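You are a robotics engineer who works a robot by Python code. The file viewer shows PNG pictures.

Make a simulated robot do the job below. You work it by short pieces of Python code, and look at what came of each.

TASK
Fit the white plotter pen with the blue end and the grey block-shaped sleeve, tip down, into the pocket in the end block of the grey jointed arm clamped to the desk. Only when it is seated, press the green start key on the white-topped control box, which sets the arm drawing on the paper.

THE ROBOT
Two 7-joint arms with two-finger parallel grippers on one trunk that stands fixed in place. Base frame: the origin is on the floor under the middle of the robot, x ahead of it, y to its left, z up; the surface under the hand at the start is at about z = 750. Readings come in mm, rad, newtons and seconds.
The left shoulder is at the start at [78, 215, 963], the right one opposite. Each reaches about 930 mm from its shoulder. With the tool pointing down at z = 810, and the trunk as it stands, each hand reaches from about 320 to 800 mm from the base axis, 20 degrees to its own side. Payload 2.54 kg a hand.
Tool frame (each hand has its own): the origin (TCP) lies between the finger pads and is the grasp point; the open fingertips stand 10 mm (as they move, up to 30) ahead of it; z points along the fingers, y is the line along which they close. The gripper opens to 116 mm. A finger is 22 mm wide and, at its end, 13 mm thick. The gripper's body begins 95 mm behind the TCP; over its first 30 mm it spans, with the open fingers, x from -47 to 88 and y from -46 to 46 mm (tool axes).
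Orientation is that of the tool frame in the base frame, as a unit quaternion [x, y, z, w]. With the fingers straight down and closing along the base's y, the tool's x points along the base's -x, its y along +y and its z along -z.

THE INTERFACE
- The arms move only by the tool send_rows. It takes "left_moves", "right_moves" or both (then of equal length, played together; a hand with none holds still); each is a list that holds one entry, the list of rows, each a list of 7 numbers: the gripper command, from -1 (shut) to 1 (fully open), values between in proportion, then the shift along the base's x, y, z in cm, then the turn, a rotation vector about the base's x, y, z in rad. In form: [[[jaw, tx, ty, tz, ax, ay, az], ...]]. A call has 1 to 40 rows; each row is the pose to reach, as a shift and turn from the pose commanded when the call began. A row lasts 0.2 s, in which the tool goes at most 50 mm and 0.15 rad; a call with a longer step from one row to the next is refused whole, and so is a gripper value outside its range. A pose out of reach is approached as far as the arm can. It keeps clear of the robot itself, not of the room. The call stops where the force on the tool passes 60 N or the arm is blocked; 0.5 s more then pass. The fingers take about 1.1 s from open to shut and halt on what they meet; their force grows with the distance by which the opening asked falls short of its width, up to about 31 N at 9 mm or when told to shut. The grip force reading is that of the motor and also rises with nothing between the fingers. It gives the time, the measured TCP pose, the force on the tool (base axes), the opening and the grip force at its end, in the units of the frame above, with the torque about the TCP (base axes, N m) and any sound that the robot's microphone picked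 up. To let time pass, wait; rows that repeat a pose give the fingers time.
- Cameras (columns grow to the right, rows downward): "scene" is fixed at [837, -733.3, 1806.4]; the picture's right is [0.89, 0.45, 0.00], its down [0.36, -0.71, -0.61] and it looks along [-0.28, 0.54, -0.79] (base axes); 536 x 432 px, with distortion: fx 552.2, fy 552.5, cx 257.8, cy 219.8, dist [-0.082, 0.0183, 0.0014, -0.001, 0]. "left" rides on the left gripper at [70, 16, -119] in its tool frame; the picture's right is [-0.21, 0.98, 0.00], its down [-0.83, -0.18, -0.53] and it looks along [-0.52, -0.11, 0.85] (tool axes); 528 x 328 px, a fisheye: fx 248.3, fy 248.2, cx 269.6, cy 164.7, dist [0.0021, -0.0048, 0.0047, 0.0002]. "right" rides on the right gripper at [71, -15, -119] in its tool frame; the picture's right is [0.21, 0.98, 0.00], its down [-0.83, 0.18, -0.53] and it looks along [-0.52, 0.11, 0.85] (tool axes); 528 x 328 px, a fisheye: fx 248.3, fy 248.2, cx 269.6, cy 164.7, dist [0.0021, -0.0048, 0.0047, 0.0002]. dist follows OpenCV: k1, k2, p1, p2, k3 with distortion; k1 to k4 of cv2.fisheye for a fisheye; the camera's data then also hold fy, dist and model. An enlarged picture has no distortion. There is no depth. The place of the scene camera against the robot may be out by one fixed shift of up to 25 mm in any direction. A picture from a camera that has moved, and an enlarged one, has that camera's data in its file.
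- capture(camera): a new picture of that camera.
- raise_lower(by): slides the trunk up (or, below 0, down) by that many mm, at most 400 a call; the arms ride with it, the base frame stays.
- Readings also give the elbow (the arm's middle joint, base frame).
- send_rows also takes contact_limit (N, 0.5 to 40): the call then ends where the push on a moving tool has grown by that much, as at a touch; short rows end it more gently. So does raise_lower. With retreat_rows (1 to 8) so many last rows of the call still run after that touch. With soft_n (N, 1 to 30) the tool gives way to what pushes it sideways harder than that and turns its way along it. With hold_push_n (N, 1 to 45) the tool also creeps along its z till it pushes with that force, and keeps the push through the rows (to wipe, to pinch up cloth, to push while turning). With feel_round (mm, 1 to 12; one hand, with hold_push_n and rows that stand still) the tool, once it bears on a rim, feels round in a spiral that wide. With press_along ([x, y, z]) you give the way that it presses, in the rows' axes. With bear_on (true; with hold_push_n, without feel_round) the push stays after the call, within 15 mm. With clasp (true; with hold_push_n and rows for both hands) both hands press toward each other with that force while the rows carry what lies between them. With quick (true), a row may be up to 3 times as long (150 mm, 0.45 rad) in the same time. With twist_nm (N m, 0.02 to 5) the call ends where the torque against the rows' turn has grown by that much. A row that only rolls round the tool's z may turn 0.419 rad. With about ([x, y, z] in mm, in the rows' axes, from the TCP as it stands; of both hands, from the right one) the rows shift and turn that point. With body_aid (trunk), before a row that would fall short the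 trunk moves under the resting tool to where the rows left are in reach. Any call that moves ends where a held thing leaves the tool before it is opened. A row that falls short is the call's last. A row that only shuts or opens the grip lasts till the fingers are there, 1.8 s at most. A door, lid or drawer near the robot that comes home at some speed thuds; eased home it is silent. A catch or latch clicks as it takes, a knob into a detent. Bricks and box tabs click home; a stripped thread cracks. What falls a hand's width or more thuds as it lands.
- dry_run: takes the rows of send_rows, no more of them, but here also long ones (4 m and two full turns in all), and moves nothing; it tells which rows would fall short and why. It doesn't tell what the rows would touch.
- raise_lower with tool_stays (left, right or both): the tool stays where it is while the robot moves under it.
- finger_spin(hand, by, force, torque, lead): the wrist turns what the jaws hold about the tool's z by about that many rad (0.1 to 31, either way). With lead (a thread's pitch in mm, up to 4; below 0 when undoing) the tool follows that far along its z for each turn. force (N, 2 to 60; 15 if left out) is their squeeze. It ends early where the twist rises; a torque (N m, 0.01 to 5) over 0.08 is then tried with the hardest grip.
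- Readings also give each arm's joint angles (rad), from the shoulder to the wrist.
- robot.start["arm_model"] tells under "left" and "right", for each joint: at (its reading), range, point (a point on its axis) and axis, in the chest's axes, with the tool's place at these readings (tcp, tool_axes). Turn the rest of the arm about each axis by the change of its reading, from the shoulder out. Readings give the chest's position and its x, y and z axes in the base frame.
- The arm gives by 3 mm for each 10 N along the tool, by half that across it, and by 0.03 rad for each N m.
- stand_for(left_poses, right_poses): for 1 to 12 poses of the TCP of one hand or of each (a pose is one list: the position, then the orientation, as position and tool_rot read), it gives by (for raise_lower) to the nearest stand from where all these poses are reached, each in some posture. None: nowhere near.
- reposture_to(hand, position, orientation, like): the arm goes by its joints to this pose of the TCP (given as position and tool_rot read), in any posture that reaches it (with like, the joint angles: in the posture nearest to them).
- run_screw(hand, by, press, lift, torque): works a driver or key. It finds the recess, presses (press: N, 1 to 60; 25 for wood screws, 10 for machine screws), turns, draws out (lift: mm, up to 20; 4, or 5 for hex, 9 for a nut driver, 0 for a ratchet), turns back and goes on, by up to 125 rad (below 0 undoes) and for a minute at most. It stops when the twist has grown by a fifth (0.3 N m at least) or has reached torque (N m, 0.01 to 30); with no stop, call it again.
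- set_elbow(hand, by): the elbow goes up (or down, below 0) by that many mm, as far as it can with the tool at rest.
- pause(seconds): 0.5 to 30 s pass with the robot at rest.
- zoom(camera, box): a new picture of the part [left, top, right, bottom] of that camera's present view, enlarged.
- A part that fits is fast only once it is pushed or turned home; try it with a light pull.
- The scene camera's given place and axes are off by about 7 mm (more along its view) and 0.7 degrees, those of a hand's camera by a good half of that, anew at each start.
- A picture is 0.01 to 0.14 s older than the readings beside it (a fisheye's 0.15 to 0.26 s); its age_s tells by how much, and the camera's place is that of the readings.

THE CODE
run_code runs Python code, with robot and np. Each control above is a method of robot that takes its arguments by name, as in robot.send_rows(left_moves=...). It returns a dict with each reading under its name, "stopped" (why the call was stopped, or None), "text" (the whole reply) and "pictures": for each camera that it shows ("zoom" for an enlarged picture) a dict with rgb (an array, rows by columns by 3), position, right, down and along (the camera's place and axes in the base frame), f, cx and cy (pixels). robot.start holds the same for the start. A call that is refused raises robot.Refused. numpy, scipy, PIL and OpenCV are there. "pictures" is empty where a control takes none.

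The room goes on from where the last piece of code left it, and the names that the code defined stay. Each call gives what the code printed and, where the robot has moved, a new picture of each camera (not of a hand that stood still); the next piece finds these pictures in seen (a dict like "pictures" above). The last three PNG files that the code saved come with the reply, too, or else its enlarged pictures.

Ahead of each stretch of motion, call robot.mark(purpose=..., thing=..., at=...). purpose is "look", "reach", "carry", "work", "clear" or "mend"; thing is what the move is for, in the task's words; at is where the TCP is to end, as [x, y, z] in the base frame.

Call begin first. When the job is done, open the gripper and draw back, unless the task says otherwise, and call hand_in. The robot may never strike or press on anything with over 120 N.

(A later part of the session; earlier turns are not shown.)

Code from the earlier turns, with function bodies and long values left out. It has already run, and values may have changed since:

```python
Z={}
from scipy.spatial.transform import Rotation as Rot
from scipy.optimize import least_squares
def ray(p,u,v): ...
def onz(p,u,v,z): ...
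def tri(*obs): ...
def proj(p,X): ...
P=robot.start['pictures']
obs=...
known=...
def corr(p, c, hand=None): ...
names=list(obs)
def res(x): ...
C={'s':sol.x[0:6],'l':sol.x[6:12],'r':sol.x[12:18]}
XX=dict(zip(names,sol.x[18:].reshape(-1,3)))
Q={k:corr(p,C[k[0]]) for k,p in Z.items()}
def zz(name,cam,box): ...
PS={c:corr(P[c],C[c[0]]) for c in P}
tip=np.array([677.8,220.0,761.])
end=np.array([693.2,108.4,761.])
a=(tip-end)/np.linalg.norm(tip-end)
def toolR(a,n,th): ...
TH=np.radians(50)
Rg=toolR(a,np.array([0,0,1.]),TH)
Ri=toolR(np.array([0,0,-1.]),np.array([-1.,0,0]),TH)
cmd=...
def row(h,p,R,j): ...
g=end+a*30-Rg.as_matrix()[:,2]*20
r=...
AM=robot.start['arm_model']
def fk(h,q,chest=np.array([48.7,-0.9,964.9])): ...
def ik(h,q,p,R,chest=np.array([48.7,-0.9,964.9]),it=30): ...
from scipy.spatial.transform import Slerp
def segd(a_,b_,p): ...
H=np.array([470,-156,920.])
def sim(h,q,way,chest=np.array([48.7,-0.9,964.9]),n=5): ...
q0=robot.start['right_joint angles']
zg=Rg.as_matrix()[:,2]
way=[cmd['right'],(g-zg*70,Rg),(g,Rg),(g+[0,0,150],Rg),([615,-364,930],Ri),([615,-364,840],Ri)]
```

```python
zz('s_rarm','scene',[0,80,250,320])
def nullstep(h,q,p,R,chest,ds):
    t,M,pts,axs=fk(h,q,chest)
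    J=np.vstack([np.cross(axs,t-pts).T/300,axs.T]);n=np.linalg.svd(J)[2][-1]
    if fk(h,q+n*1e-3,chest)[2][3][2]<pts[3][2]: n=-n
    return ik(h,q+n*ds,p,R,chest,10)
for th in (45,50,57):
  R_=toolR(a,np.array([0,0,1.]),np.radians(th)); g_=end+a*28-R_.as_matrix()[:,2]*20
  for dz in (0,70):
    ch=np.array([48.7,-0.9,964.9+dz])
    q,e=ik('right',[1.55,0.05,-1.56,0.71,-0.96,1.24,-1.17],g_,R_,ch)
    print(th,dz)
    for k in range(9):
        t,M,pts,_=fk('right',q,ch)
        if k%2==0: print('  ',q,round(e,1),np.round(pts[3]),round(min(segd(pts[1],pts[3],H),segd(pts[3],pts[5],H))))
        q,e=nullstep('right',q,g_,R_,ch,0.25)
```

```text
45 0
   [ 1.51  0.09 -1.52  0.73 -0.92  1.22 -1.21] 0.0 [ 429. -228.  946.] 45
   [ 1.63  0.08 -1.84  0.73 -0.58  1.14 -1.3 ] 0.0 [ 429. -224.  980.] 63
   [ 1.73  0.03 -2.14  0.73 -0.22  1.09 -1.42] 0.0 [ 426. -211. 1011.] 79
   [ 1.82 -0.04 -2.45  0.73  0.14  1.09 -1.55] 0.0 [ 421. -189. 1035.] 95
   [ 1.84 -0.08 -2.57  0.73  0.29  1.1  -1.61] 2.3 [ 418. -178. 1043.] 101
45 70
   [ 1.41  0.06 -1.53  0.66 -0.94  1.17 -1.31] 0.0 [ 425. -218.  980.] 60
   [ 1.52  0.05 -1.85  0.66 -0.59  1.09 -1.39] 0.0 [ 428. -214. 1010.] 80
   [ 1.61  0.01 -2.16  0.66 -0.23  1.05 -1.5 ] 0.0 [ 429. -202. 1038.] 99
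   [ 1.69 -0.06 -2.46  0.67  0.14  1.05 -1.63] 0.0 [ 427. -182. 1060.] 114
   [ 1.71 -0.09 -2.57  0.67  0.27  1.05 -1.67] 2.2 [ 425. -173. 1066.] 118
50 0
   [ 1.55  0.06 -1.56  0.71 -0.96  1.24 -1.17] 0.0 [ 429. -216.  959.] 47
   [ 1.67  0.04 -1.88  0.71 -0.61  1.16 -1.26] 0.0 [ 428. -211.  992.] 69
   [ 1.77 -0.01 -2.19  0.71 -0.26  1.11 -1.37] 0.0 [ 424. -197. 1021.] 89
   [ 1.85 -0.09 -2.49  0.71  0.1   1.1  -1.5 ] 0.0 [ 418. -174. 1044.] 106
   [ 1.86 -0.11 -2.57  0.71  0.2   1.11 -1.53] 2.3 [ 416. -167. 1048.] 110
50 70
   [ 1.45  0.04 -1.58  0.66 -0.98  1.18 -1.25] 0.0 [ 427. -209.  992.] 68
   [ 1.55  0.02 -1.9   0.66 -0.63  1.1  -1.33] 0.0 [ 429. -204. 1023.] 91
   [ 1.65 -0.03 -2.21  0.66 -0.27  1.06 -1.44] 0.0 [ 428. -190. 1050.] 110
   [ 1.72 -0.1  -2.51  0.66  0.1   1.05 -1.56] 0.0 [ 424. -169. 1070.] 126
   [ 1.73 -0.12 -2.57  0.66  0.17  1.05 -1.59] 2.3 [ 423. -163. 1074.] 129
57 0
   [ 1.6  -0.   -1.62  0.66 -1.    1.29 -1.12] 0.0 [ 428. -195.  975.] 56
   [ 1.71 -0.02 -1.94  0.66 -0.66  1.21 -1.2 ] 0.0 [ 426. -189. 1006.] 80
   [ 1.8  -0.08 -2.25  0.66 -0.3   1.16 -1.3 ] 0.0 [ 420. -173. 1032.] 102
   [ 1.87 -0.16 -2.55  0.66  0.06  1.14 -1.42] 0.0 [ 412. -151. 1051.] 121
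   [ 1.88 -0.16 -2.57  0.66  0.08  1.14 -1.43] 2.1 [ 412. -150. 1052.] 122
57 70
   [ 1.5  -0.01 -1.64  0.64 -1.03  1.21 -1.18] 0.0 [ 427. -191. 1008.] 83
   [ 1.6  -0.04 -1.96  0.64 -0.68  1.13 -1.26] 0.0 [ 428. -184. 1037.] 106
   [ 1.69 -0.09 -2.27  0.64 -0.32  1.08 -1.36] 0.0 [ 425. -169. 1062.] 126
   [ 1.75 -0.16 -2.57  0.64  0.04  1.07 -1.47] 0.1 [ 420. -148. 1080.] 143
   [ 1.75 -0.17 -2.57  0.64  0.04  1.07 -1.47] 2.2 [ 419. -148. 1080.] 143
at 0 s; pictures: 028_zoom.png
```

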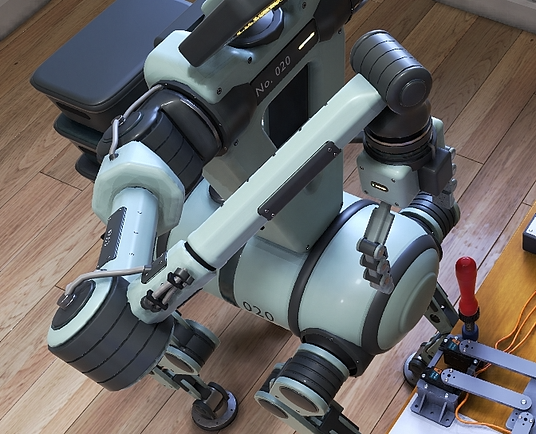

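```python
TH=np.radians(58)
Rg=toolR(a,np.array([0,0,1.]),TH); Ri=toolR(np.array([0,0,-1.]),np.array([-1.,0,0]),TH)
zg=Rg.as_matrix()[:,2]
g=end+a*26-zg*20
ch=np.array([48.7,-0.9,964.9+80])
qg,e=ik('right',[1.67,-0.08,-2.22,0.64,-0.38,1.09,-1.34],g,Rg,ch)
pre1=g-zg*130
q=qg
for s in np.linspace(0,1,10): q,e=ik('right',q,g*(1-s)+pre1*s,Rg,ch)
qpre=q;print(qg,qpre,e,pre1)
for s in np.linspace(0,1,11):
    t,M,pts,_=fk('right',np.array(q0)*(1-s)+qpre*s,ch)
    print(np.round(t),np.round(pts[3]),round(min(segd(pts[1],pts[3],H),segd(pts[3],pts[5],H),segd(pts[5],t,H))))
sim('right',qpre,[(pre1,Rg),(g,Rg),(g+[0,-40,130],Rg),([615,-364,930],Ri),([615,-364,840],Ri)],ch,4)
```

```text
[ 1.66 -0.09 -2.23  0.62 -0.39  1.09 -1.34] [ 1.86  0.07 -2.21  0.75 -0.37  1.22 -1.33] 1.522656610849061e-13 [700.51  55.41 888.21]
[ 437. -204. 1084.] [ 289. -469. 1165.] 174
[ 457. -170. 1067.] [ 310. -449. 1168.] 149
[ 477. -136. 1049.] [ 329. -427. 1170.] 131
[ 499. -104. 1030.] [ 347. -404. 1169.] 125
[ 522.  -74. 1009.] [ 363. -380. 1168.] 132
[548. -46. 987.] [ 377. -356. 1165.] 150
[575. -21. 964.] [ 389. -330. 1160.] 177
[605.   2. 941.] [ 400. -304. 1155.] 208
[636.  21. 920.] [ 408. -277. 1148.] 227
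[668.  39. 901.] [ 414. -250. 1141.] 215
[701.  55. 888.] [ 418. -223. 1133.] 204
[698.  72. 861.] [ 1.82  0.04 -2.21  0.74 -0.37  1.18 -1.33] 0.0 elb [ 421. -213. 1119.] wr [ 715.  -51. 1060.] d 185
[696.  90. 833.] [ 1.77  0.   -2.22  0.72 -0.38  1.14 -1.33] 0.0 elb [ 424. -200. 1102.] wr [ 713.  -34. 1032.] d 167
[693. 107. 806.] [ 1.72 -0.04 -2.22  0.68 -0.38  1.11 -1.33] 0.0 elb [ 426. -186. 1084.] wr [ 711.  -17. 1005.] d 147
[691. 124. 778.] [ 1.66 -0.09 -2.23  0.62 -0.39  1.09 -1.34] 0.0 elb [ 426. -169. 1064.] wr [708.   0. 977.] d 128

[691. 114. 810.] [ 1.73 -0.05 -2.22  0.69 -0.38  1.11 -1.32] 0.0 elb [ 425. -182. 1087.] wr [ 708.  -10. 1010.] d 151
[691. 104. 843.] [ 1.79 -0.02 -2.21  0.72 -0.37  1.14 -1.3 ] 0.0 elb [ 423. -193. 1109.] wr [ 708.  -20. 1042.] d 173
[691.  94. 875.] [ 1.84  0.01 -2.21  0.75 -0.37  1.17 -1.29] 0.0 elb [ 419. -202. 1127.] wr [ 708.  -30. 1075.] d 195
[691.  84. 908.] [ 1.89  0.03 -2.2   0.75 -0.36  1.22 -1.27] 0.0 elb [ 415. -209. 1144.] wr [ 708.  -40. 1107.] d 216

[672. -28. 913.] [ 2.14  0.23 -2.33  1.22 -0.63  1.04 -1.47] 0.0 elb [ 375. -281. 1220.] wr [ 647.  -93. 1138.] d 231
[ 653. -140.  919.] [ 2.4   0.39 -2.54  1.64 -0.99  0.78 -1.59] 0.0 elb [ 313. -338. 1275.] wr [ 568. -158. 1137.] d 170
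[ 634. -251.  926.] [ 2.49  0.77 -2.57  1.98 -1.79  0.77 -1.53] 3.6 elb [ 249. -452. 1240.] wr [ 485. -245. 1107.] d 160
[ 615. -364.  930.] [ 2.51  1.37 -2.57  2.13 -2.35  0.75 -2.02] 0.5 elb [ 139. -557. 1099.] wr [ 416. -364. 1055.] d 225

[ 615. -364.  908.] [ 2.45  1.37 -2.57  2.13 -2.44  0.72 -1.95] 0.0 elb [ 142. -557. 1095.] wr [ 416. -364. 1032.] d 218
[ 615. -364.  885.] [ 2.38  1.37 -2.57  2.13 -2.54  0.7  -1.88] 0.0 elb [ 147. -556. 1092.] wr [ 416. -364. 1010.] d 213
[ 615. -364.  862.] [ 2.3   1.36 -2.56  2.12 -2.64  0.67 -1.79] 0.0 elb [ 153. -555. 1090.] wr [ 416. -364.  987.] d 210
[ 615. -364.  840.] [ 2.22  1.34 -2.55  2.1  -2.75  0.66 -1.69] 0.0 elb [ 161. -554. 1087.] wr [ 416. -364.  965.] d 208
at 0 s; pictures: none, as the robot has not moved
```

```python
def show(r,h='right'):
    print('stopped',r['stopped'],'t',r.get('time_s'))
    for k in ('position','tool_rot','wrist_force','ft_torque','opening','gripper_force','joint angles','elbow'):
        if h+'_'+k in r: print(' ',k,r[h+'_'+k])
    print('  chest',r.get('chest position'))
robot.mark(purpose='reach',thing='white plotter pen',at=[float(x) for x in pre1])
r=robot.raise_lower(by=80)
print(r['text'])
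r=robot.reposture_to(hand='right',position=[float(x) for x in pre1],orientation=[float(x) for x in Rg.as_quat()],like=[float(x) for x in qpre])
print(r['text'])
```

```text
time_s: 1.5
left_position: [434.4, 207.9, 1070.0]
left_tool_rot: [0.0, 1.0, 0.0, 0.0]
left_wrist_force: [0.1, -0.7, 0.2]
left_ft_torque: [0.03, 0.03, 0.01]
left_opening: 115.8
left_gripper_force: 0.1
left_joint angles: [-0.445, 2.353, 0.934, 1.868, -0.817, 1.632, -2.293]
left_elbow: [198.4, 450.8, 1269.3]
right_position: [438.1, -202.5, 1082.0]
right_tool_rot: [0.001, 1.0, 0.001, 0.0]
right_wrist_force: [0.2, -0.1, -0.1]
right_ft_torque: [0.01, -0.02, 0.02]
right_opening: 116.0
right_gripper_force: 0.0
right_joint angles: [2.077, 0.864, -1.382, 1.834, -1.063, 2.009, -2.023]
right_elbow: [289.5, -470.8, 1164.3]
trunk travel left (down, up): [-280.0, 9.0]
chest position: [48.6, -0.4, 1043.4]
chest axes: [[1.0, 0.0, -0.0003], [0.0, 1.0, 0.0], [0.0003, 0.0, 1.0]]
time_s: 4.0
left_position: [434.3, 208.1, 1071.5]
left_tool_rot: [0.0, 1.0, 0.0, 0.0]
left_wrist_force: [-0.2, 0.7, 0.2]
left_ft_torque: [-0.01, 0.05, 0.02]
left_opening: 115.8
left_gripper_force: 0.1
left_joint angles: [-0.443, 2.354, 0.935, 1.862, -0.813, 1.637, -2.295]
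left_elbow: [200.6, 449.1, 1268.2]
right_position: [701.0, 56.3, 886.7]
right_tool_rot: [0.632, 0.725, 0.178, -0.208]
right_wrist_force: [-0.3, 0.2, -0.1]
right_ft_torque: [-0.04, -0.01, 0.01]
right_opening: 116.0
right_gripper_force: 0.0
right_joint angles: [1.843, 0.073, -2.155, 0.731, -0.422, 1.244, -1.306]
right_elbow: [418.5, -222.7, 1124.6]
trunk travel left (down, up): [-280.0, 9.0]
chest position: [48.2, 0.3, 1041.5]
chest axes: [[1.0, 0.0, 0.0], [0.0, 1.0, -0.0002], [0.0, 0.0002, 1.0]]
at 4 s; pictures: scene, right, left
```

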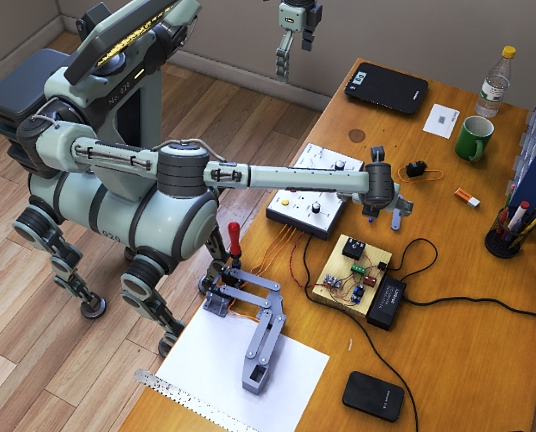

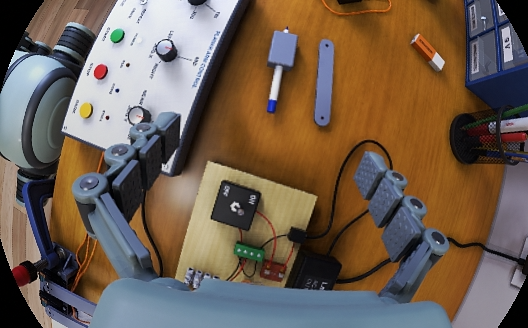

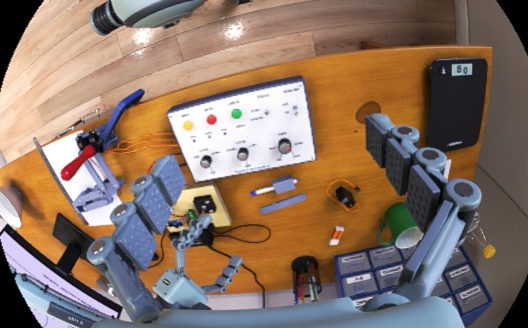

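```python
r1=r
zz('r_pen1','right',[235,15,345,130])
zz('r_box1','right',[55,0,185,140])
zz('l_fing1','left',[140,205,260,320])
for n,X in (('tip',tip),('end',end),('lk1',XX['lk1']),('lk2',XX['lk2'])): print(n,proj(Q['r_pen1'],X))
for n in ('green','red','yellow','sc1','sc4','stall','done','run'): print(n,proj(Q['r_box1'],XX[n]))
```

```text
tip [233.18  75.04]
end [163.49 457.28]
lk1 [397.45 162.34]
lk2 [363.66 477.65]
green [309.24 238.31]
red [278.03 331.76]
yellow [245.17 425.84]
sc1 [170.96 463.26]
sc4 [478.43 558.5 ]
stall [319.55 450.24]
done [340.84 387.89]
run [360.15 328.17]
at 4 s; pictures: 032_zoom.png, 033_zoom.png, 034_zoom.png
```

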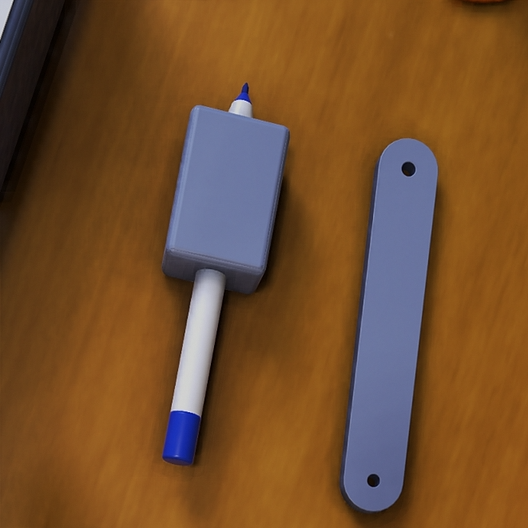

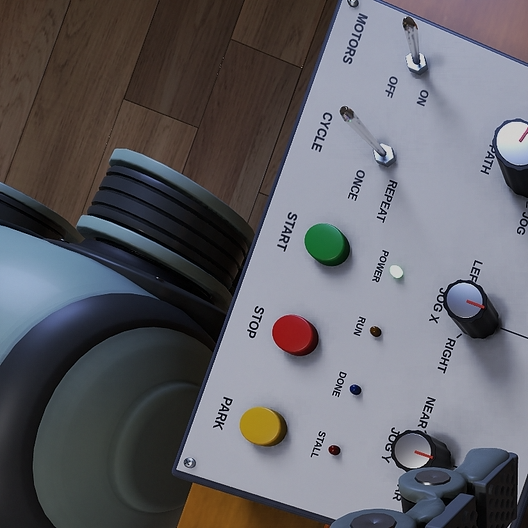

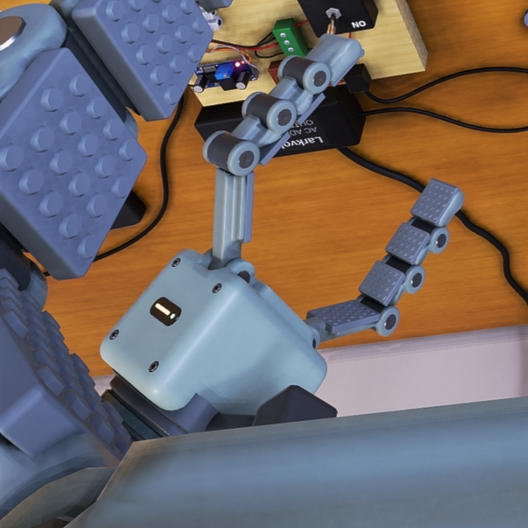

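```python
obs['tip']=[('s_sleeve',283,48),('l_sl',375,218),('r_pen1',246.5,83.5)]
obs['lk1']=[('s_pen',357,168),('l_sl',394,371),('r_pen1',408.5,169)]
obs['lk2']=[('s_pen',331,351),('l_sl',46,480),('r_pen1',373,480.5)]
for n,uv in dict(green=(324.5,244),red=(292.5,335),yellow=(260.5,426),sc1=(190,462),stall=(334,450),done=(355,389.5),run=(375.5,331)).items():
    obs[n].append(('r_box1',)+uv)
def BA(sp=3.0,sr=0.35):
    global C,XX,Q,names
    names=list(obs)
    X0=np.array([tri(*[(Q[k],u,v) for k,u,v in obs[n]])[0] for n in names])
    def res(x):
        C={'s':x[0:6],'l':x[6:12],'r':x[12:18]};X=x[18:].reshape(-1,3);r=[]
        Q={k:corr(p,C[k[0]]) for k,p in Z.items()}
        for i,n in enumerate(names):
            for k,u,v in obs[n]: r+=list((proj(Q[k],X[i])-[u,v])/1.0)
        for k,u,v,Xk in known: r+=list((proj(Q[k],Xk)-[u,v])/8.0)
        r+=list(C['s'][:3]/15)+list(C['s'][3:]/0.5)
        for h in 'lr': r+=list(C[h][:3]/sp)+list(C[h][3:]/sr)
        return np.array(r)
    sol=least_squares(res,np.r_[C['s'],C['l'],C['r'],X0.ravel()])
    C={'s':sol.x[0:6],'l':sol.x[6:12],'r':sol.x[12:18]}
    XX=dict(zip(names,sol.x[18:].reshape(-1,3)))
    Q={k:corr(p,C[k[0]]) for k,p in Z.items()}
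    print(C,np.sqrt(np.mean(sol.fun**2)))
    cov=np.linalg.inv(sol.jac.T@sol.jac);sd=np.sqrt(np.diag(cov));print('sd',sd[:18])
    for i,n in enumerate(names): print(n,XX[n],sd[18+3*i:21+3*i],[round(float(np.linalg.norm(proj(Q[k],XX[n])-[u,v])),1) for k,u,v in obs[n]])
    print(sol.fun[-26:-18])
BA()
```

```text
{'s': array([-10.68, -19.25,  -9.1 ,  -0.19,  -0.25,   0.14]), 'l': array([ 3.97, -3.17,  0.24,  0.  , -0.15, -0.08]), 'r': array([-0.91,  1.43, -3.1 ,  0.13, -0.13, -0.01])} 0.38283516162103504
sd [4.18 4.59 3.51 0.21 0.19 0.15 1.64 1.91 1.66 0.2  0.15 0.17 1.18 1.35
 1.72 0.18 0.15 0.17]
green [495.76 138.34 789.56] [1.01 1.69 2.1 ] [1.0, 0.3, 0.1, 0.7]
red [495.7   92.15 789.33] [0.94 1.57 2.11] [0.3, 0.7, 0.2, 0.8]
yellow [495.86  45.86 789.57] [0.88 1.46 2.13] [0.7, 0.1, 0.7, 0.3]
sc1 [470.07  18.98 786.99] [0.88 1.44 2.16] [0.6, 0.8, 0.5, 0.9]
sc2 [469.83 253.43 787.06] [1.29 2.06 2.21] [0.5, 0.2, 0.3]
sc3 [612.35 253.49 788.14] [1.21 2.01 2.16] [0.2, 0.2, 0.2]
sc4 [613.01  18.94 787.37] [0.82 1.36 2.23] [0.2, 0.2]
stall [528.47  45.83 787.79] [0.84 1.42 2.13] [0.5, 0.3, 0.1, 0.4]
done [528.34  77.17 787.65] [0.88 1.5  2.12] [0.7, 0.3, 0.6, 0.1]
run [528.43 107.26 788.  ] [0.92 1.58 2.11] [0.2, 0.6, 0.6, 0.6]
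A [ 603.35 -340.77  801.6 ] [0.96 0.75 2.73] [0.3, 0.3, 0.4]
B [ 632.   -341.07  801.58] [0.98 0.73 2.76] [0.5, 0.6, 0.2]
E1 [ 581.92 -226.93  801.2 ] [0.76 0.83 2.51] [0.8, 0.4, 0.9]
E2 [ 581.02 -181.02  801.6 ] [0.71 0.9  2.43] [0.4, 0.6, 0.4]
F [ 622.09 -246.38  801.78] [0.81 0.78 2.57] [0.3, 0.6, 0.9]
h1 [ 454.23 -266.89  751.4 ] [0.92 1.   2.71] [0.3, 0.3]
h2 [ 476.32 -266.66  750.97] [0.89 0.97 2.72] [0.0, 0.0]
h3 [ 498.17 -266.69  751.64] [0.86 0.93 2.72] [0.2, 0.2]
tip [680.3  222.52 756.78] [1.08 1.88 2.15] [0.2, 0.2, 0.5]
lk1 [735.64 219.87 752.29] [1.14 1.89 2.21] [0.2, 0.2, 0.1]
lk2 [755.63 125.38 752.47] [0.99 1.57 2.29] [0.7, 0.0, 0.5]
[ 0.01  0.09 -0.55 -0.45 -0.18  0.04 -0.09 -0.31]
at 4 s; pictures: none, as the robot has not moved
```

```python
tip=XX['tip'];e_,err=tri((Q['s_sleeve'],188,393),(Q['r_pen1'],178.5,455),(Q['l_pen'],82,283));print(e_,err)
end=e_.copy();end[2]=tip[2]
a=(tip-end)/np.linalg.norm(tip-end);print(a,np.linalg.norm(tip-end))
Rg=toolR(a,np.array([0,0,1.]),TH);zg=Rg.as_matrix()[:,2]
g=end+a*26-zg*20
last={}
def upd(r):
    for h in ('left','right'):
        if h+'_position' in r:
            cmd[h]=[np.array(r[h+'_position']),Rot.from_quat(r[h+'_tool_rot'])];last[h]=r
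upd(r1)
def path(h,way,n,ease=True):
    # way: list of (p,R,jaw) after the present pose; n rows, evenly by length with eased ends
    pts=[(cmd[h][0],cmd[h][1],way[0][2] if len(way[0])<4 else way[0][3])]+[w[:3] for w in way]
    L=[0]
    for A_,B_ in zip(pts[:-1],pts[1:]):
        L.append(L[-1]+max(np.linalg.norm(np.array(B_[0])-A_[0])/50,(B_[1]*A_[1].inv()).magnitude()/0.15,1e-3))
    L=np.array(L);sl=Slerp(L,Rot.concatenate([p[1] for p in pts]));PP=np.array([p[0] for p in pts],float);rows=[]
    for k in range(1,n+1):
        s=k/n
        if ease: s=0.5*s+0.5*(0.5-0.5*np.cos(np.pi*s))
        s=min(s*L[-1],L[-1])
        p=[np.interp(s,L,PP[:,i]) for i in range(3)]
        rows.append(row(h,p,sl(s),np.interp(s,L,[p[2] for p in pts])))
    return rows
jw=lambda mm:2*mm/116-1
pre2=g-zg*48
rows=path('right',[(pre2,Rg,jw(30))],5)
print(robot.dry_run(right_moves=[rows])['text'])
robot.mark(purpose='reach',thing='white plotter pen',at=[float(x) for x in g])
r=robot.send_rows(right_moves=[rows]);show(r);upd(r);print(pre2,Rg.as_quat())
```

```text
[695.87 110.45 757.22] [0.3, 0.9, 0.8]
[-0.14  0.99  0.  ] 113.14467300337637
every row is in reach
stopped None t 5.4
  position [696.2, 99.5, 815.4]
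  tool_rot [0.63, 0.725, 0.182, -0.208]
  wrist_force [0.4, -0.2, -0.3]
  ft_torque [0.02, 0.01, -0.02]
  opening 29.5
  gripper_force 0.1
  joint angles [1.73, -0.021, -2.187, 0.679, -0.415, 1.134, -1.325]
  elbow [424.8, -192.2, 1085.4]
  chest [47.8, 0.1, 1041.2]
[697.25 100.51 814.45] [ 0.63  0.72  0.18 -0.21]
at 5 s; pictures: scene, right
```

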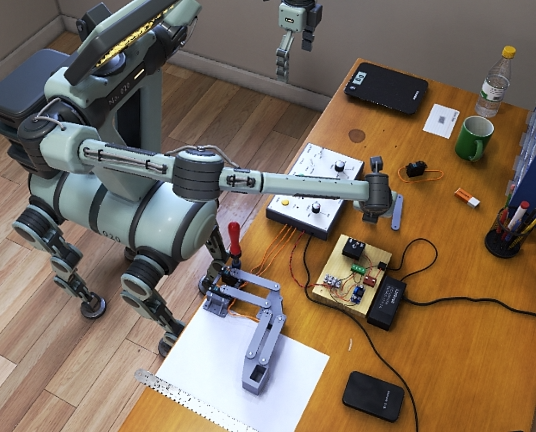

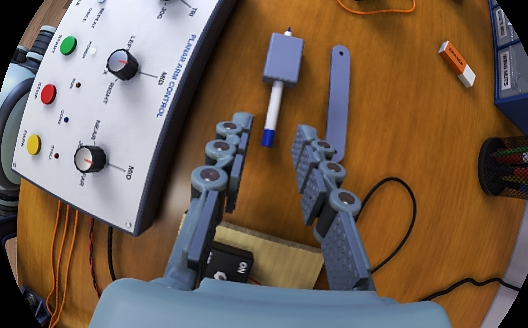

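```python
r2=r
zz('r_pen2','right',[220,20,360,160])
zz('r_f2','right',[215,100,335,220])
zz('l_f2','left',[195,170,285,260])
for n,X in (('tip',tip),('end',end),('lk1',XX['lk1']),('lk2',XX['lk2'])): print(n,proj(Q['r_pen2'],X))
def T(p,h='right'): return cmd[h][0]+cmd[h][1].apply(p)
for L_ in (10,20,30):
    print(L_,[ (np.round(proj(Q['r_f2'],T([x,y,L_]))),np.round(proj(Q['l_f2'],T([x,y,L_])))) for x,y in ((11,-15),(-11,-15),(11,15),(-11,15))])
```

```text
tip [255.61  59.64]
end [176.18 488.6 ]
lk1 [438.31 156.68]
lk2 [398.82 508.5 ]
10 [(array([161., 141.]), array([323., 194.])), (array([135., 274.]), array([280., 186.])), (array([371., 183.]), array([353., 250.])), (array([331., 310.]), array([311., 241.]))]
20 [(array([166., 112.]), array([337., 175.])), (array([141., 241.]), array([295., 168.])), (array([364., 152.]), array([367., 231.])), (array([326., 276.]), array([325., 222.]))]
30 [(array([169.,  87.]), array([352., 157.])), (array([146., 211.]), array([309., 150.])), (array([358., 125.]), array([381., 212.])), (array([322., 244.]), array([339., 204.]))]
at 5 s; pictures: 038_zoom.png, 039_zoom.png, 040_zoom.png
```

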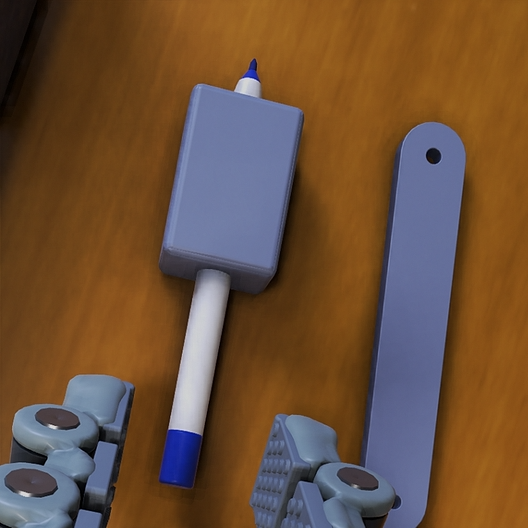

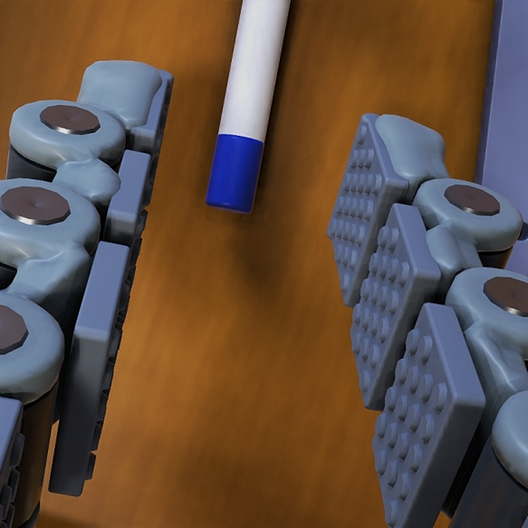

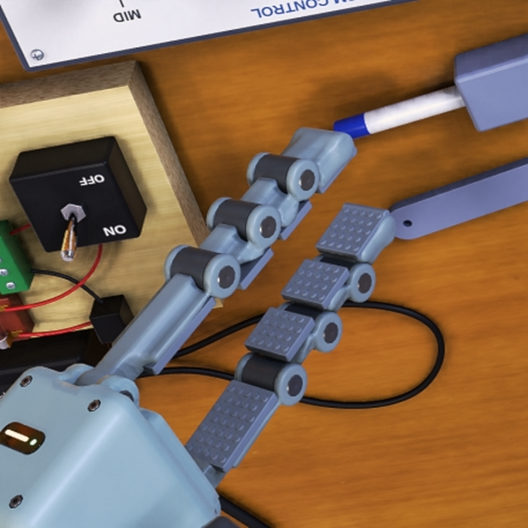

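```python
obs['tip'].append(('r_pen2',254,59)); obs['lk1'].append(('r_pen2',433,155.5))
obs['lk2'].append(('l_f2',408,223))
obs['sc4'].append(('l_f2',38,55))
BA()
def toT(X,h='right'): return cmd[h][1].inv().apply(np.array(X)-cmd[h][0])
for o in [((Q['r_f2'],364,113),(Q['l_f2'],389,211)),((Q['r_f2'],326,237),(Q['l_f2'],344,203)),((Q['r_f2'],174,72),(Q['l_f2'],356,150))]:
    X,e=tri(*o);print(toT(X),e)
# on the plane of known pad faces
def onplaneT(p,u,v,axis,val,h='right'):
    o,d=ray(p,u,v);o=toT(o,h);d=cmd[h][1].inv().apply(d);return o+d*(val-o[axis])/d[axis]
print(onplaneT(Q['r_f2'],364,113,0,11),onplaneT(Q['r_f2'],326,237,0,-11),onplaneT(Q['r_f2'],174,72,0,11))
print('end',tri((Q['s_sleeve'],188,393),(Q['r_pen1'],178.5,455),(Q['l_pen'],82,283),(Q['r_pen2'],176,481)))
print('band',tri((Q['r_pen1'],185.5,414),(Q['l_pen'],116,274),(Q['r_pen2'],184.5,433),(Q['l_f2'],366,123)))
```

```text
{'s': array([ -9.71, -21.75,  -7.68,  -0.32,  -0.3 ,   0.05]), 'l': array([ 2.87, -3.87,  0.74, -0.12, -0.17, -0.22]), 'r': array([-0.36,  2.1 , -3.32,  0.13, -0.27, -0.16])} 0.49750508501899804
sd [3.98 4.16 3.16 0.19 0.18 0.14 1.54 1.84 1.6  0.16 0.13 0.15 1.11 1.17
 1.68 0.12 0.12 0.15]
green [495.6  137.13 789.95] [0.98 1.47 1.98] [0.9, 0.4, 0.2, 0.5]
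red [495.64  91.   789.78] [0.91 1.37 1.99] [0.3, 0.8, 0.2, 0.9]
yellow [495.9   44.78 790.11] [0.84 1.28 2.  ] [0.7, 0.2, 0.6, 0.3]
sc1 [470.2   17.88 787.63] [0.84 1.26 2.02] [0.5, 0.5, 0.3, 0.5]
sc2 [469.62 251.92 786.93] [1.25 1.74 2.09] [0.7, 0.2, 0.5]
sc3 [611.89 252.24 788.16] [1.19 1.69 2.03] [0.5, 0.1, 0.5]
sc4 [612.72  17.96 788.1 ] [0.76 1.22 2.08] [0.2, 0.7, 0.5]
stall [528.49  44.81 788.28] [0.81 1.24 2.  ] [0.5, 0.2, 0.3, 0.2]
done [528.3   76.11 788.08] [0.86 1.31 1.99] [0.6, 0.3, 0.7, 0.2]
run [528.32 106.17 788.38] [0.9  1.37 1.99] [0.2, 0.6, 0.6, 0.6]
A [ 603.88 -340.89  802.96] [0.92 0.75 2.33] [0.3, 0.2, 0.5]
B [ 632.49 -341.14  803.  ] [0.95 0.73 2.34] [0.5, 0.6, 0.2]
E1 [ 582.28 -227.22  802.28] [0.73 0.8  2.19] [0.8, 0.4, 0.9]
E2 [ 581.29 -181.38  802.59] [0.69 0.85 2.15] [0.6, 0.7, 0.5]
F [ 622.42 -246.59  802.96] [0.78 0.76 2.22] [0.4, 0.6, 0.8]
h1 [ 454.87 -267.4   752.28] [0.82 0.97 2.4 ] [0.4, 0.3]
h2 [ 476.94 -267.14  751.91] [0.8  0.94 2.4 ] [0.0, 0.0]
h3 [ 498.76 -267.15  752.64] [0.79 0.9  2.39] [0.3, 0.3]
tip [679.78 221.49 757.24] [1.05 1.55 1.96] [0.6, 0.6, 1.1, 0.5]
lk1 [734.65 218.83 752.88] [1.08 1.57 1.99] [0.6, 0.9, 1.7, 2.7]
lk2 [755.18 124.63 753.04] [0.93 1.34 2.06] [0.6, 0.5, 0.3, 1.3]
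[ 0.22 -0.1  -0.55 -0.48 -0.03 -0.1  -0.17 -0.29]
[12.14 16.09 31.61] [0.2, 0.2]
[-10.7   15.78  31.01] [0.0, 0.0]
[ 10.98 -15.07  32.8 ] [0.9, 0.9]
[11.   16.55 34.24] [-11.    15.9   31.56] [ 11.   -14.5   34.81]
end (array([695.53, 110.19, 757.7 ]), [0.5, 0.5, 1.4, 1.4])
band (array([693.24, 122.36, 758.25]), [0.7, 0.8, 1.5, 1.2])
at 5 s; pictures: none, as the robot has not moved
```

```python
tip=XX['tip'].copy();end=np.array([695.5,110.2,757.7]);tip[2]=end[2]
a=(tip-end)/np.linalg.norm(tip-end)
Rg=toolR(a,np.array([0,0,1.]),TH);zg=Rg.as_matrix()[:,2]
g=end+a*17.8;g[2]=782.0;g-=Rg.as_matrix()[:,1]*0.4
print(g)
rows=path('right',[(g,Rg,jw(26),jw(30))],5)
robot.mark(purpose='reach',thing='white plotter pen',at=[float(x) for x in g])
r=robot.send_rows(right_moves=[rows],contact_limit=4);show(r);upd(r)
if r['stopped'] is None and np.linalg.norm(cmd['right'][0]-g)<2.5:
    r=robot.send_rows(right_moves=[[[-1,0,0,0,0,0,0]]]);show(r);upd(r)
```

```text
[692.61 127.77 782.  ]
stopped None t 7.9
  position [692.2, 126.2, 782.6]
  tool_rot [0.631, 0.725, 0.182, -0.209]
  wrist_force [-0.5, -0.1, 0.2]
  ft_torque [-0.01, 0.01, 0.03]
  opening 25.9
  gripper_force 0.0
  joint angles [1.656, -0.091, -2.183, 0.604, -0.433, 1.108, -1.325]
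  elbow [424.2, -168.4, 1061.9]
  chest [47.8, 0.1, 1041.2]
stopped None t 8.9
  position [692.0, 128.6, 781.1]
  tool_rot [0.631, 0.725, 0.182, -0.209]
  wrist_force [-0.3, -0.2, 0.3]
  ft_torque [-0.03, -0.02, 0.01]
  opening 9.2
  gripper_force 31.0
  joint angles [1.656, -0.093, -2.183, 0.606, -0.433, 1.108, -1.323]
  elbow [424.2, -168.4, 1061.9]
  chest [47.8, 0.1, 1041.2]
at 9 s; pictures: scene, right
```

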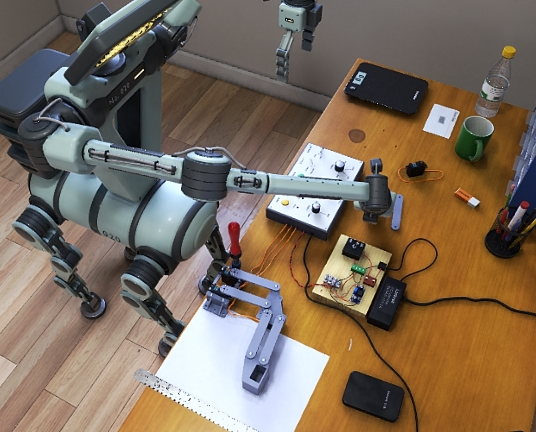

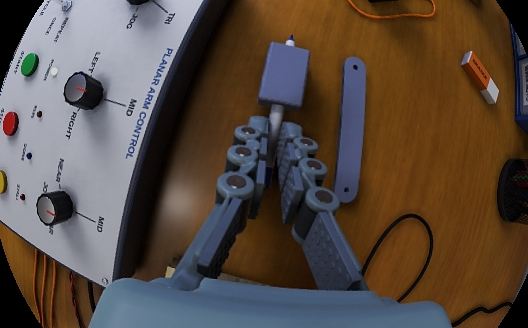

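```python
r3=r
zz('r_g3','right',[235,25,335,145])
zz('l_g3','left',[225,165,310,235])
zz('s_pk3','scene',[235,355,280,400])
S=Q['s_pock']
for z in (794,796):
    print(z,[onz(S,u,v,z) for u,v in [(189,224),(261,86),(358,127),(281,273),(272,319),(117,244)]])
print(toT(tip),toT(end))
up=g+np.array([0,-15,70])
hov=np.array([615,-368,935.])
mid=np.array([670,-60,930.])
Rm=Slerp([0,1],Rot.concatenate([Rg,Ri]))(0.3)
rows=path('right',[(up,Rg,-1),(mid,Rm,-1),(hov,Ri,-1)],22)
print(robot.dry_run(right_moves=[rows])['text'])
print(robot.dry_run(right_moves=[rows+[row('right',[615,-368,840],Ri,-1)]])['text'])
```

```text
794 [array([ 623.3 , -384.32,  794.  ]), array([ 622.93, -351.59,  794.  ]), array([ 644.72, -350.38,  794.  ]), array([ 644.58, -384.9 ,  794.  ]), array([ 647.26, -394.14,  794.  ]), array([ 612.23, -394.64,  794.  ])]
796 [array([ 623.68, -384.98,  796.  ]), array([ 623.32, -352.32,  796.  ]), array([ 645.06, -351.11,  796.  ]), array([ 644.92, -385.56,  796.  ]), array([ 647.6 , -394.78,  796.  ]), array([ 612.64, -395.29,  796.  ])]
[66.85  0.7  69.69] [-28.29   0.93   9.85]
every row is in reach
every row is in reach
at 9 s; pictures: scene, 044_zoom.png, 045_zoom.png, 046_zoom.png
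```

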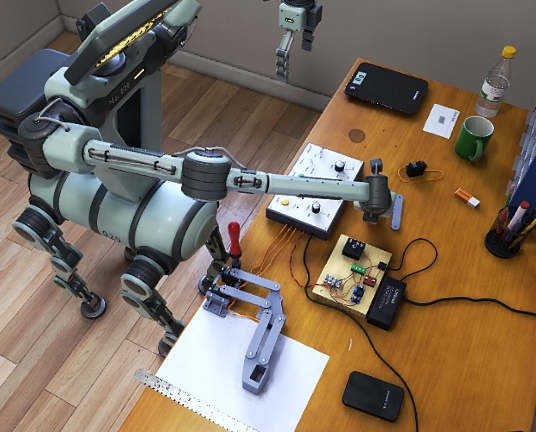

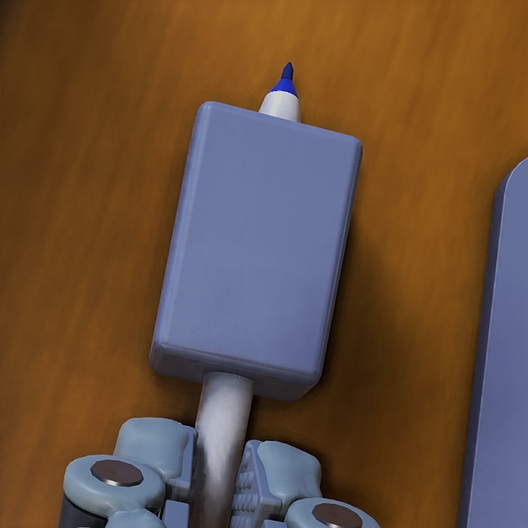

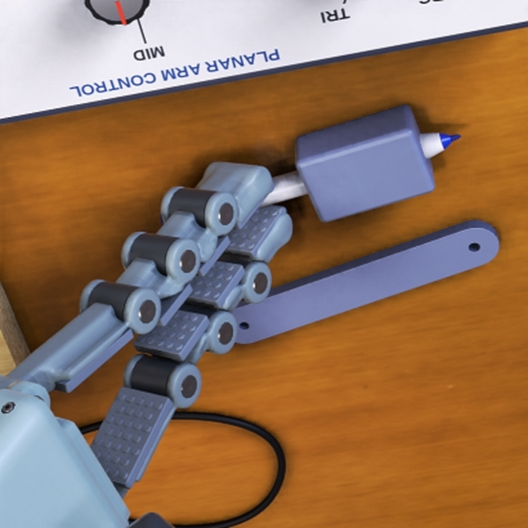

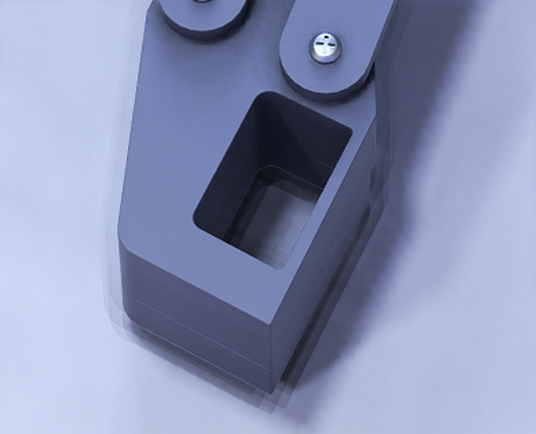

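```python
cmd['right']=[np.array([692.5,127.6,782.0]),Rg]
tipT=toT(tip);print(tipT)
pock=np.array([634.0,-368.3,795.])
hov=pock+[0,0,8]-Ri.apply(tipT);print(hov)
sl=Slerp([0,1],Rot.concatenate([Rg,Ri]))
way=[(g+np.array([0,-8,50]),Rg,-1),(np.array([688,70,890.]),sl(0.06),-1),(np.array([675,-60,945.]),sl(0.3),-1),(np.array([655,-220,960.]),sl(0.66),-1),(np.array([622,-345,950.]),sl(0.95),-1),(hov+[0,0,28],Ri,-1),(hov,Ri,-1)]
rows=path('right',way,24)
hp=np.array([[x,y,z] for x in(-47,88) for y in(-46,46) for z in(-95,-125)]+[[95,y,z] for y in (-35,5) for z in (-115,-150)]+[[0,0,-236],[0,0,-170]])
p0,R0=cmd['right'];prev=np.zeros(6);q=np.array(r3['right_joint angles']);ch=np.array(r3['chest position'])
for w in rows:
    p=p0+np.array(w[1:4])*10;R=Rot.from_rotvec(w[4:])*R0
    pts=p+R.apply(hp);d=min(segd(np.array([470,-156,750.]),H,x) for x in pts)
    q,e=ik('right',q,p,R,ch,20);t,M,jp,_=fk('right',q,ch)
    print(np.round(p),'step',round(np.linalg.norm(np.array(w[1:4])-prev[:3])*10),round((Rot.from_rotvec(w[4:])*Rot.from_rotvec(prev[3:]).inv()).magnitude(),3),'hand-handle',round(d),'arm',round(min(segd(jp[1],jp[3],H),segd(jp[3],jp[5],H))),'tipz',round((p+R.apply(tipT))[2]),'low',round(pts[:,2].min()),q);prev=np.array(w[1:])
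print(robot.dry_run(right_moves=[rows])['text'])
```

```text
[67.47  0.54 70.81]
[ 609.7  -368.84  897.74]
[693. 125. 800.] step 18 0.0 hand-handle 256 arm 137 tipz 776 low 856 [ 1.69 -0.08 -2.18  0.62 -0.43  1.13 -1.31]
[693. 121. 821.] step 21 0.0 hand-handle 254 arm 152 tipz 797 low 877 [ 1.72 -0.07 -2.17  0.64 -0.42  1.15 -1.3 ]
[692. 111. 842.] step 24 0.022 hand-handle 247 arm 169 tipz 817 low 899 [ 1.78 -0.04 -2.17  0.69 -0.43  1.16 -1.29]
[690.  93. 864.] step 28 0.044 hand-handle 237 arm 189 tipz 835 low 921 [ 1.84  0.01 -2.18  0.76 -0.44  1.16 -1.3 ]
[688.  73. 887.] step 31 0.049 hand-handle 230 arm 210 tipz 856 low 946 [ 1.9   0.05 -2.19  0.83 -0.46  1.18 -1.31]
[686.  46. 900.] step 30 0.094 hand-handle 220 arm 229 tipz 863 low 962 [ 1.96  0.1  -2.21  0.92 -0.5   1.16 -1.35]
[683.  17. 912.] step 32 0.108 hand-handle 210 arm 246 tipz 869 low 978 [ 2.03  0.16 -2.23  1.01 -0.56  1.15 -1.4 ]
[680. -13. 925.] step 33 0.114 hand-handle 204 arm 262 tipz 875 low 994 [ 2.1   0.21 -2.26  1.11 -0.62  1.13 -1.44]
[677. -45. 939.] step 35 0.119 hand-handle 202 arm 276 tipz 882 low 1011 [ 2.17  0.26 -2.29  1.2  -0.68  1.11 -1.5 ]
[673. -75. 946.] step 31 0.123 hand-handle 185 arm 283 tipz 883 low 1023 [ 2.23  0.32 -2.32  1.29 -0.76  1.07 -1.55]
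[ 670. -102.  949.] step 28 0.125 hand-handle 157 arm 283 tipz 879 low 1023 [ 2.29  0.36 -2.36  1.39 -0.84  1.02 -1.59]
[ 666. -130.  952.] step 28 0.127 hand-handle 131 arm 279 tipz 875 low 1015 [ 2.35  0.41 -2.41  1.49 -0.94  0.96 -1.62]
[ 663. -158.  954.] step 28 0.127 hand-handle 110 arm 271 tipz 872 low 1006 [ 2.41  0.46 -2.46  1.59 -1.04  0.9  -1.65]
[ 659. -186.  957.] step 28 0.125 hand-handle 98 arm 262 tipz 870 low 997 [ 2.47  0.51 -2.52  1.68 -1.15  0.83 -1.68]
[ 656. -213.  959.] step 27 0.123 hand-handle 100 arm 255 tipz 869 low 989 [ 2.52  0.56 -2.57  1.76 -1.28  0.78 -1.69]
[ 650. -238.  959.] step 26 0.119 hand-handle 101 arm 246 tipz 866 low 978 [ 2.54  0.66 -2.57  1.84 -1.48  0.77 -1.67]
[ 644. -263.  957.] step 25 0.114 hand-handle 97 arm 240 tipz 862 low 966 [ 2.55  0.78 -2.57  1.92 -1.67  0.78 -1.68]
[ 638. -286.  955.] step 24 0.108 hand-handle 93 arm 238 tipz 859 low 956 [ 2.55  0.89 -2.57  1.99 -1.84  0.79 -1.71]
[ 632. -307.  953.] step 22 0.1 hand-handle 102 arm 240 tipz 856 low 947 [ 2.56  1.01 -2.57  2.04 -1.98  0.8  -1.77]
[ 627. -327.  951.] step 20 0.092 hand-handle 119 arm 245 tipz 855 low 938 [ 2.56  1.12 -2.57  2.07 -2.09  0.8  -1.85]
[ 622. -345.  950.] step 19 0.084 hand-handle 138 arm 253 tipz 854 low 932 [ 2.57  1.23 -2.57  2.1  -2.18  0.79 -1.94]
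[ 614. -361.  934.] step 25 0.069 hand-handle 157 arm 254 tipz 838 low 911 [ 2.54  1.35 -2.57  2.13 -2.29  0.77 -2.02]
[ 610. -369.  916.] step 20 0.032 hand-handle 167 arm 252 tipz 821 low 892 [ 2.5   1.41 -2.57  2.14 -2.37  0.74 -2.04]
[ 610. -369.  898.] step 18 0.0 hand-handle 167 arm 244 tipz 803 low 873 [ 2.44  1.41 -2.57  2.14 -2.45  0.72 -1.98]
every row is in reach
at 9 s; pictures: scene
```

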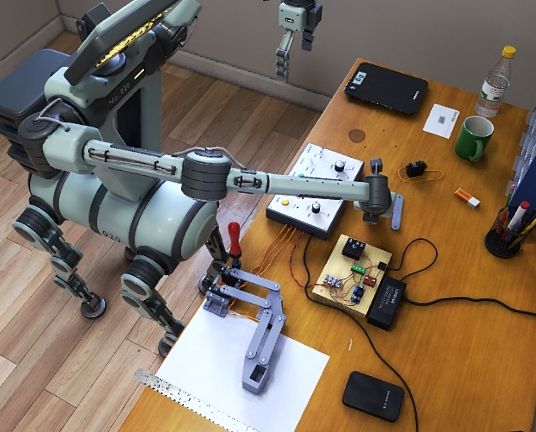

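```python
hov=pock+[0,0,12]-Ri.apply(tipT)
way[-2]=(hov+[0,0,26],Ri,-1);way[-1]=(hov,Ri,-1)
rows=path('right',way,24)
robot.mark(purpose='carry',thing='white plotter pen',at=[float(x) for x in hov])
r=robot.send_rows(right_moves=[rows]);show(r);upd(r);r4=r
print(hov,Ri.as_quat())
```

```text
stopped None t 14.2
  position [609.3, -367.8, 900.9]
  tool_rot [-0.002, 0.875, 0.003, 0.484]
  wrist_force [0.1, -0.3, 0.3]
  ft_torque [-0.01, 0.0, 0.0]
  opening 9.2
  gripper_force 31.1
  joint angles [2.121, 1.457, -2.201, 2.136, -2.405, 0.761, -2.073]
  elbow [129.7, -560.7, 1060.9]
  chest [48.4, -0.4, 1043.2]
[ 609.7  -368.84  901.74] [0.   0.87 0.   0.48]
at 14 s; pictures: scene, right
```

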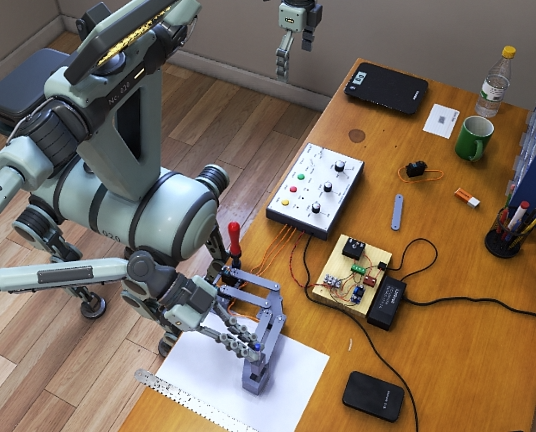

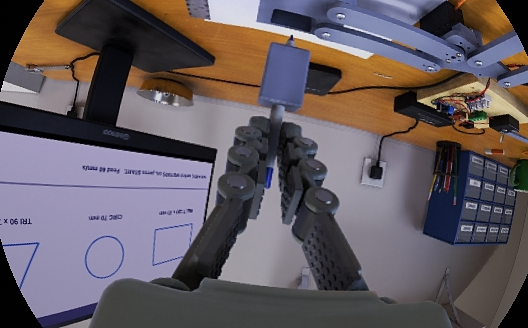

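```python
zz('r_h4','right',[245,0,355,115])
zz('s_h4','scene',[228,338,288,398])
zz('l_h4','left',[72,190,112,230])
```

```text
at 14 s; pictures: 054_zoom.png, 055_zoom.png, 056_zoom.png
```

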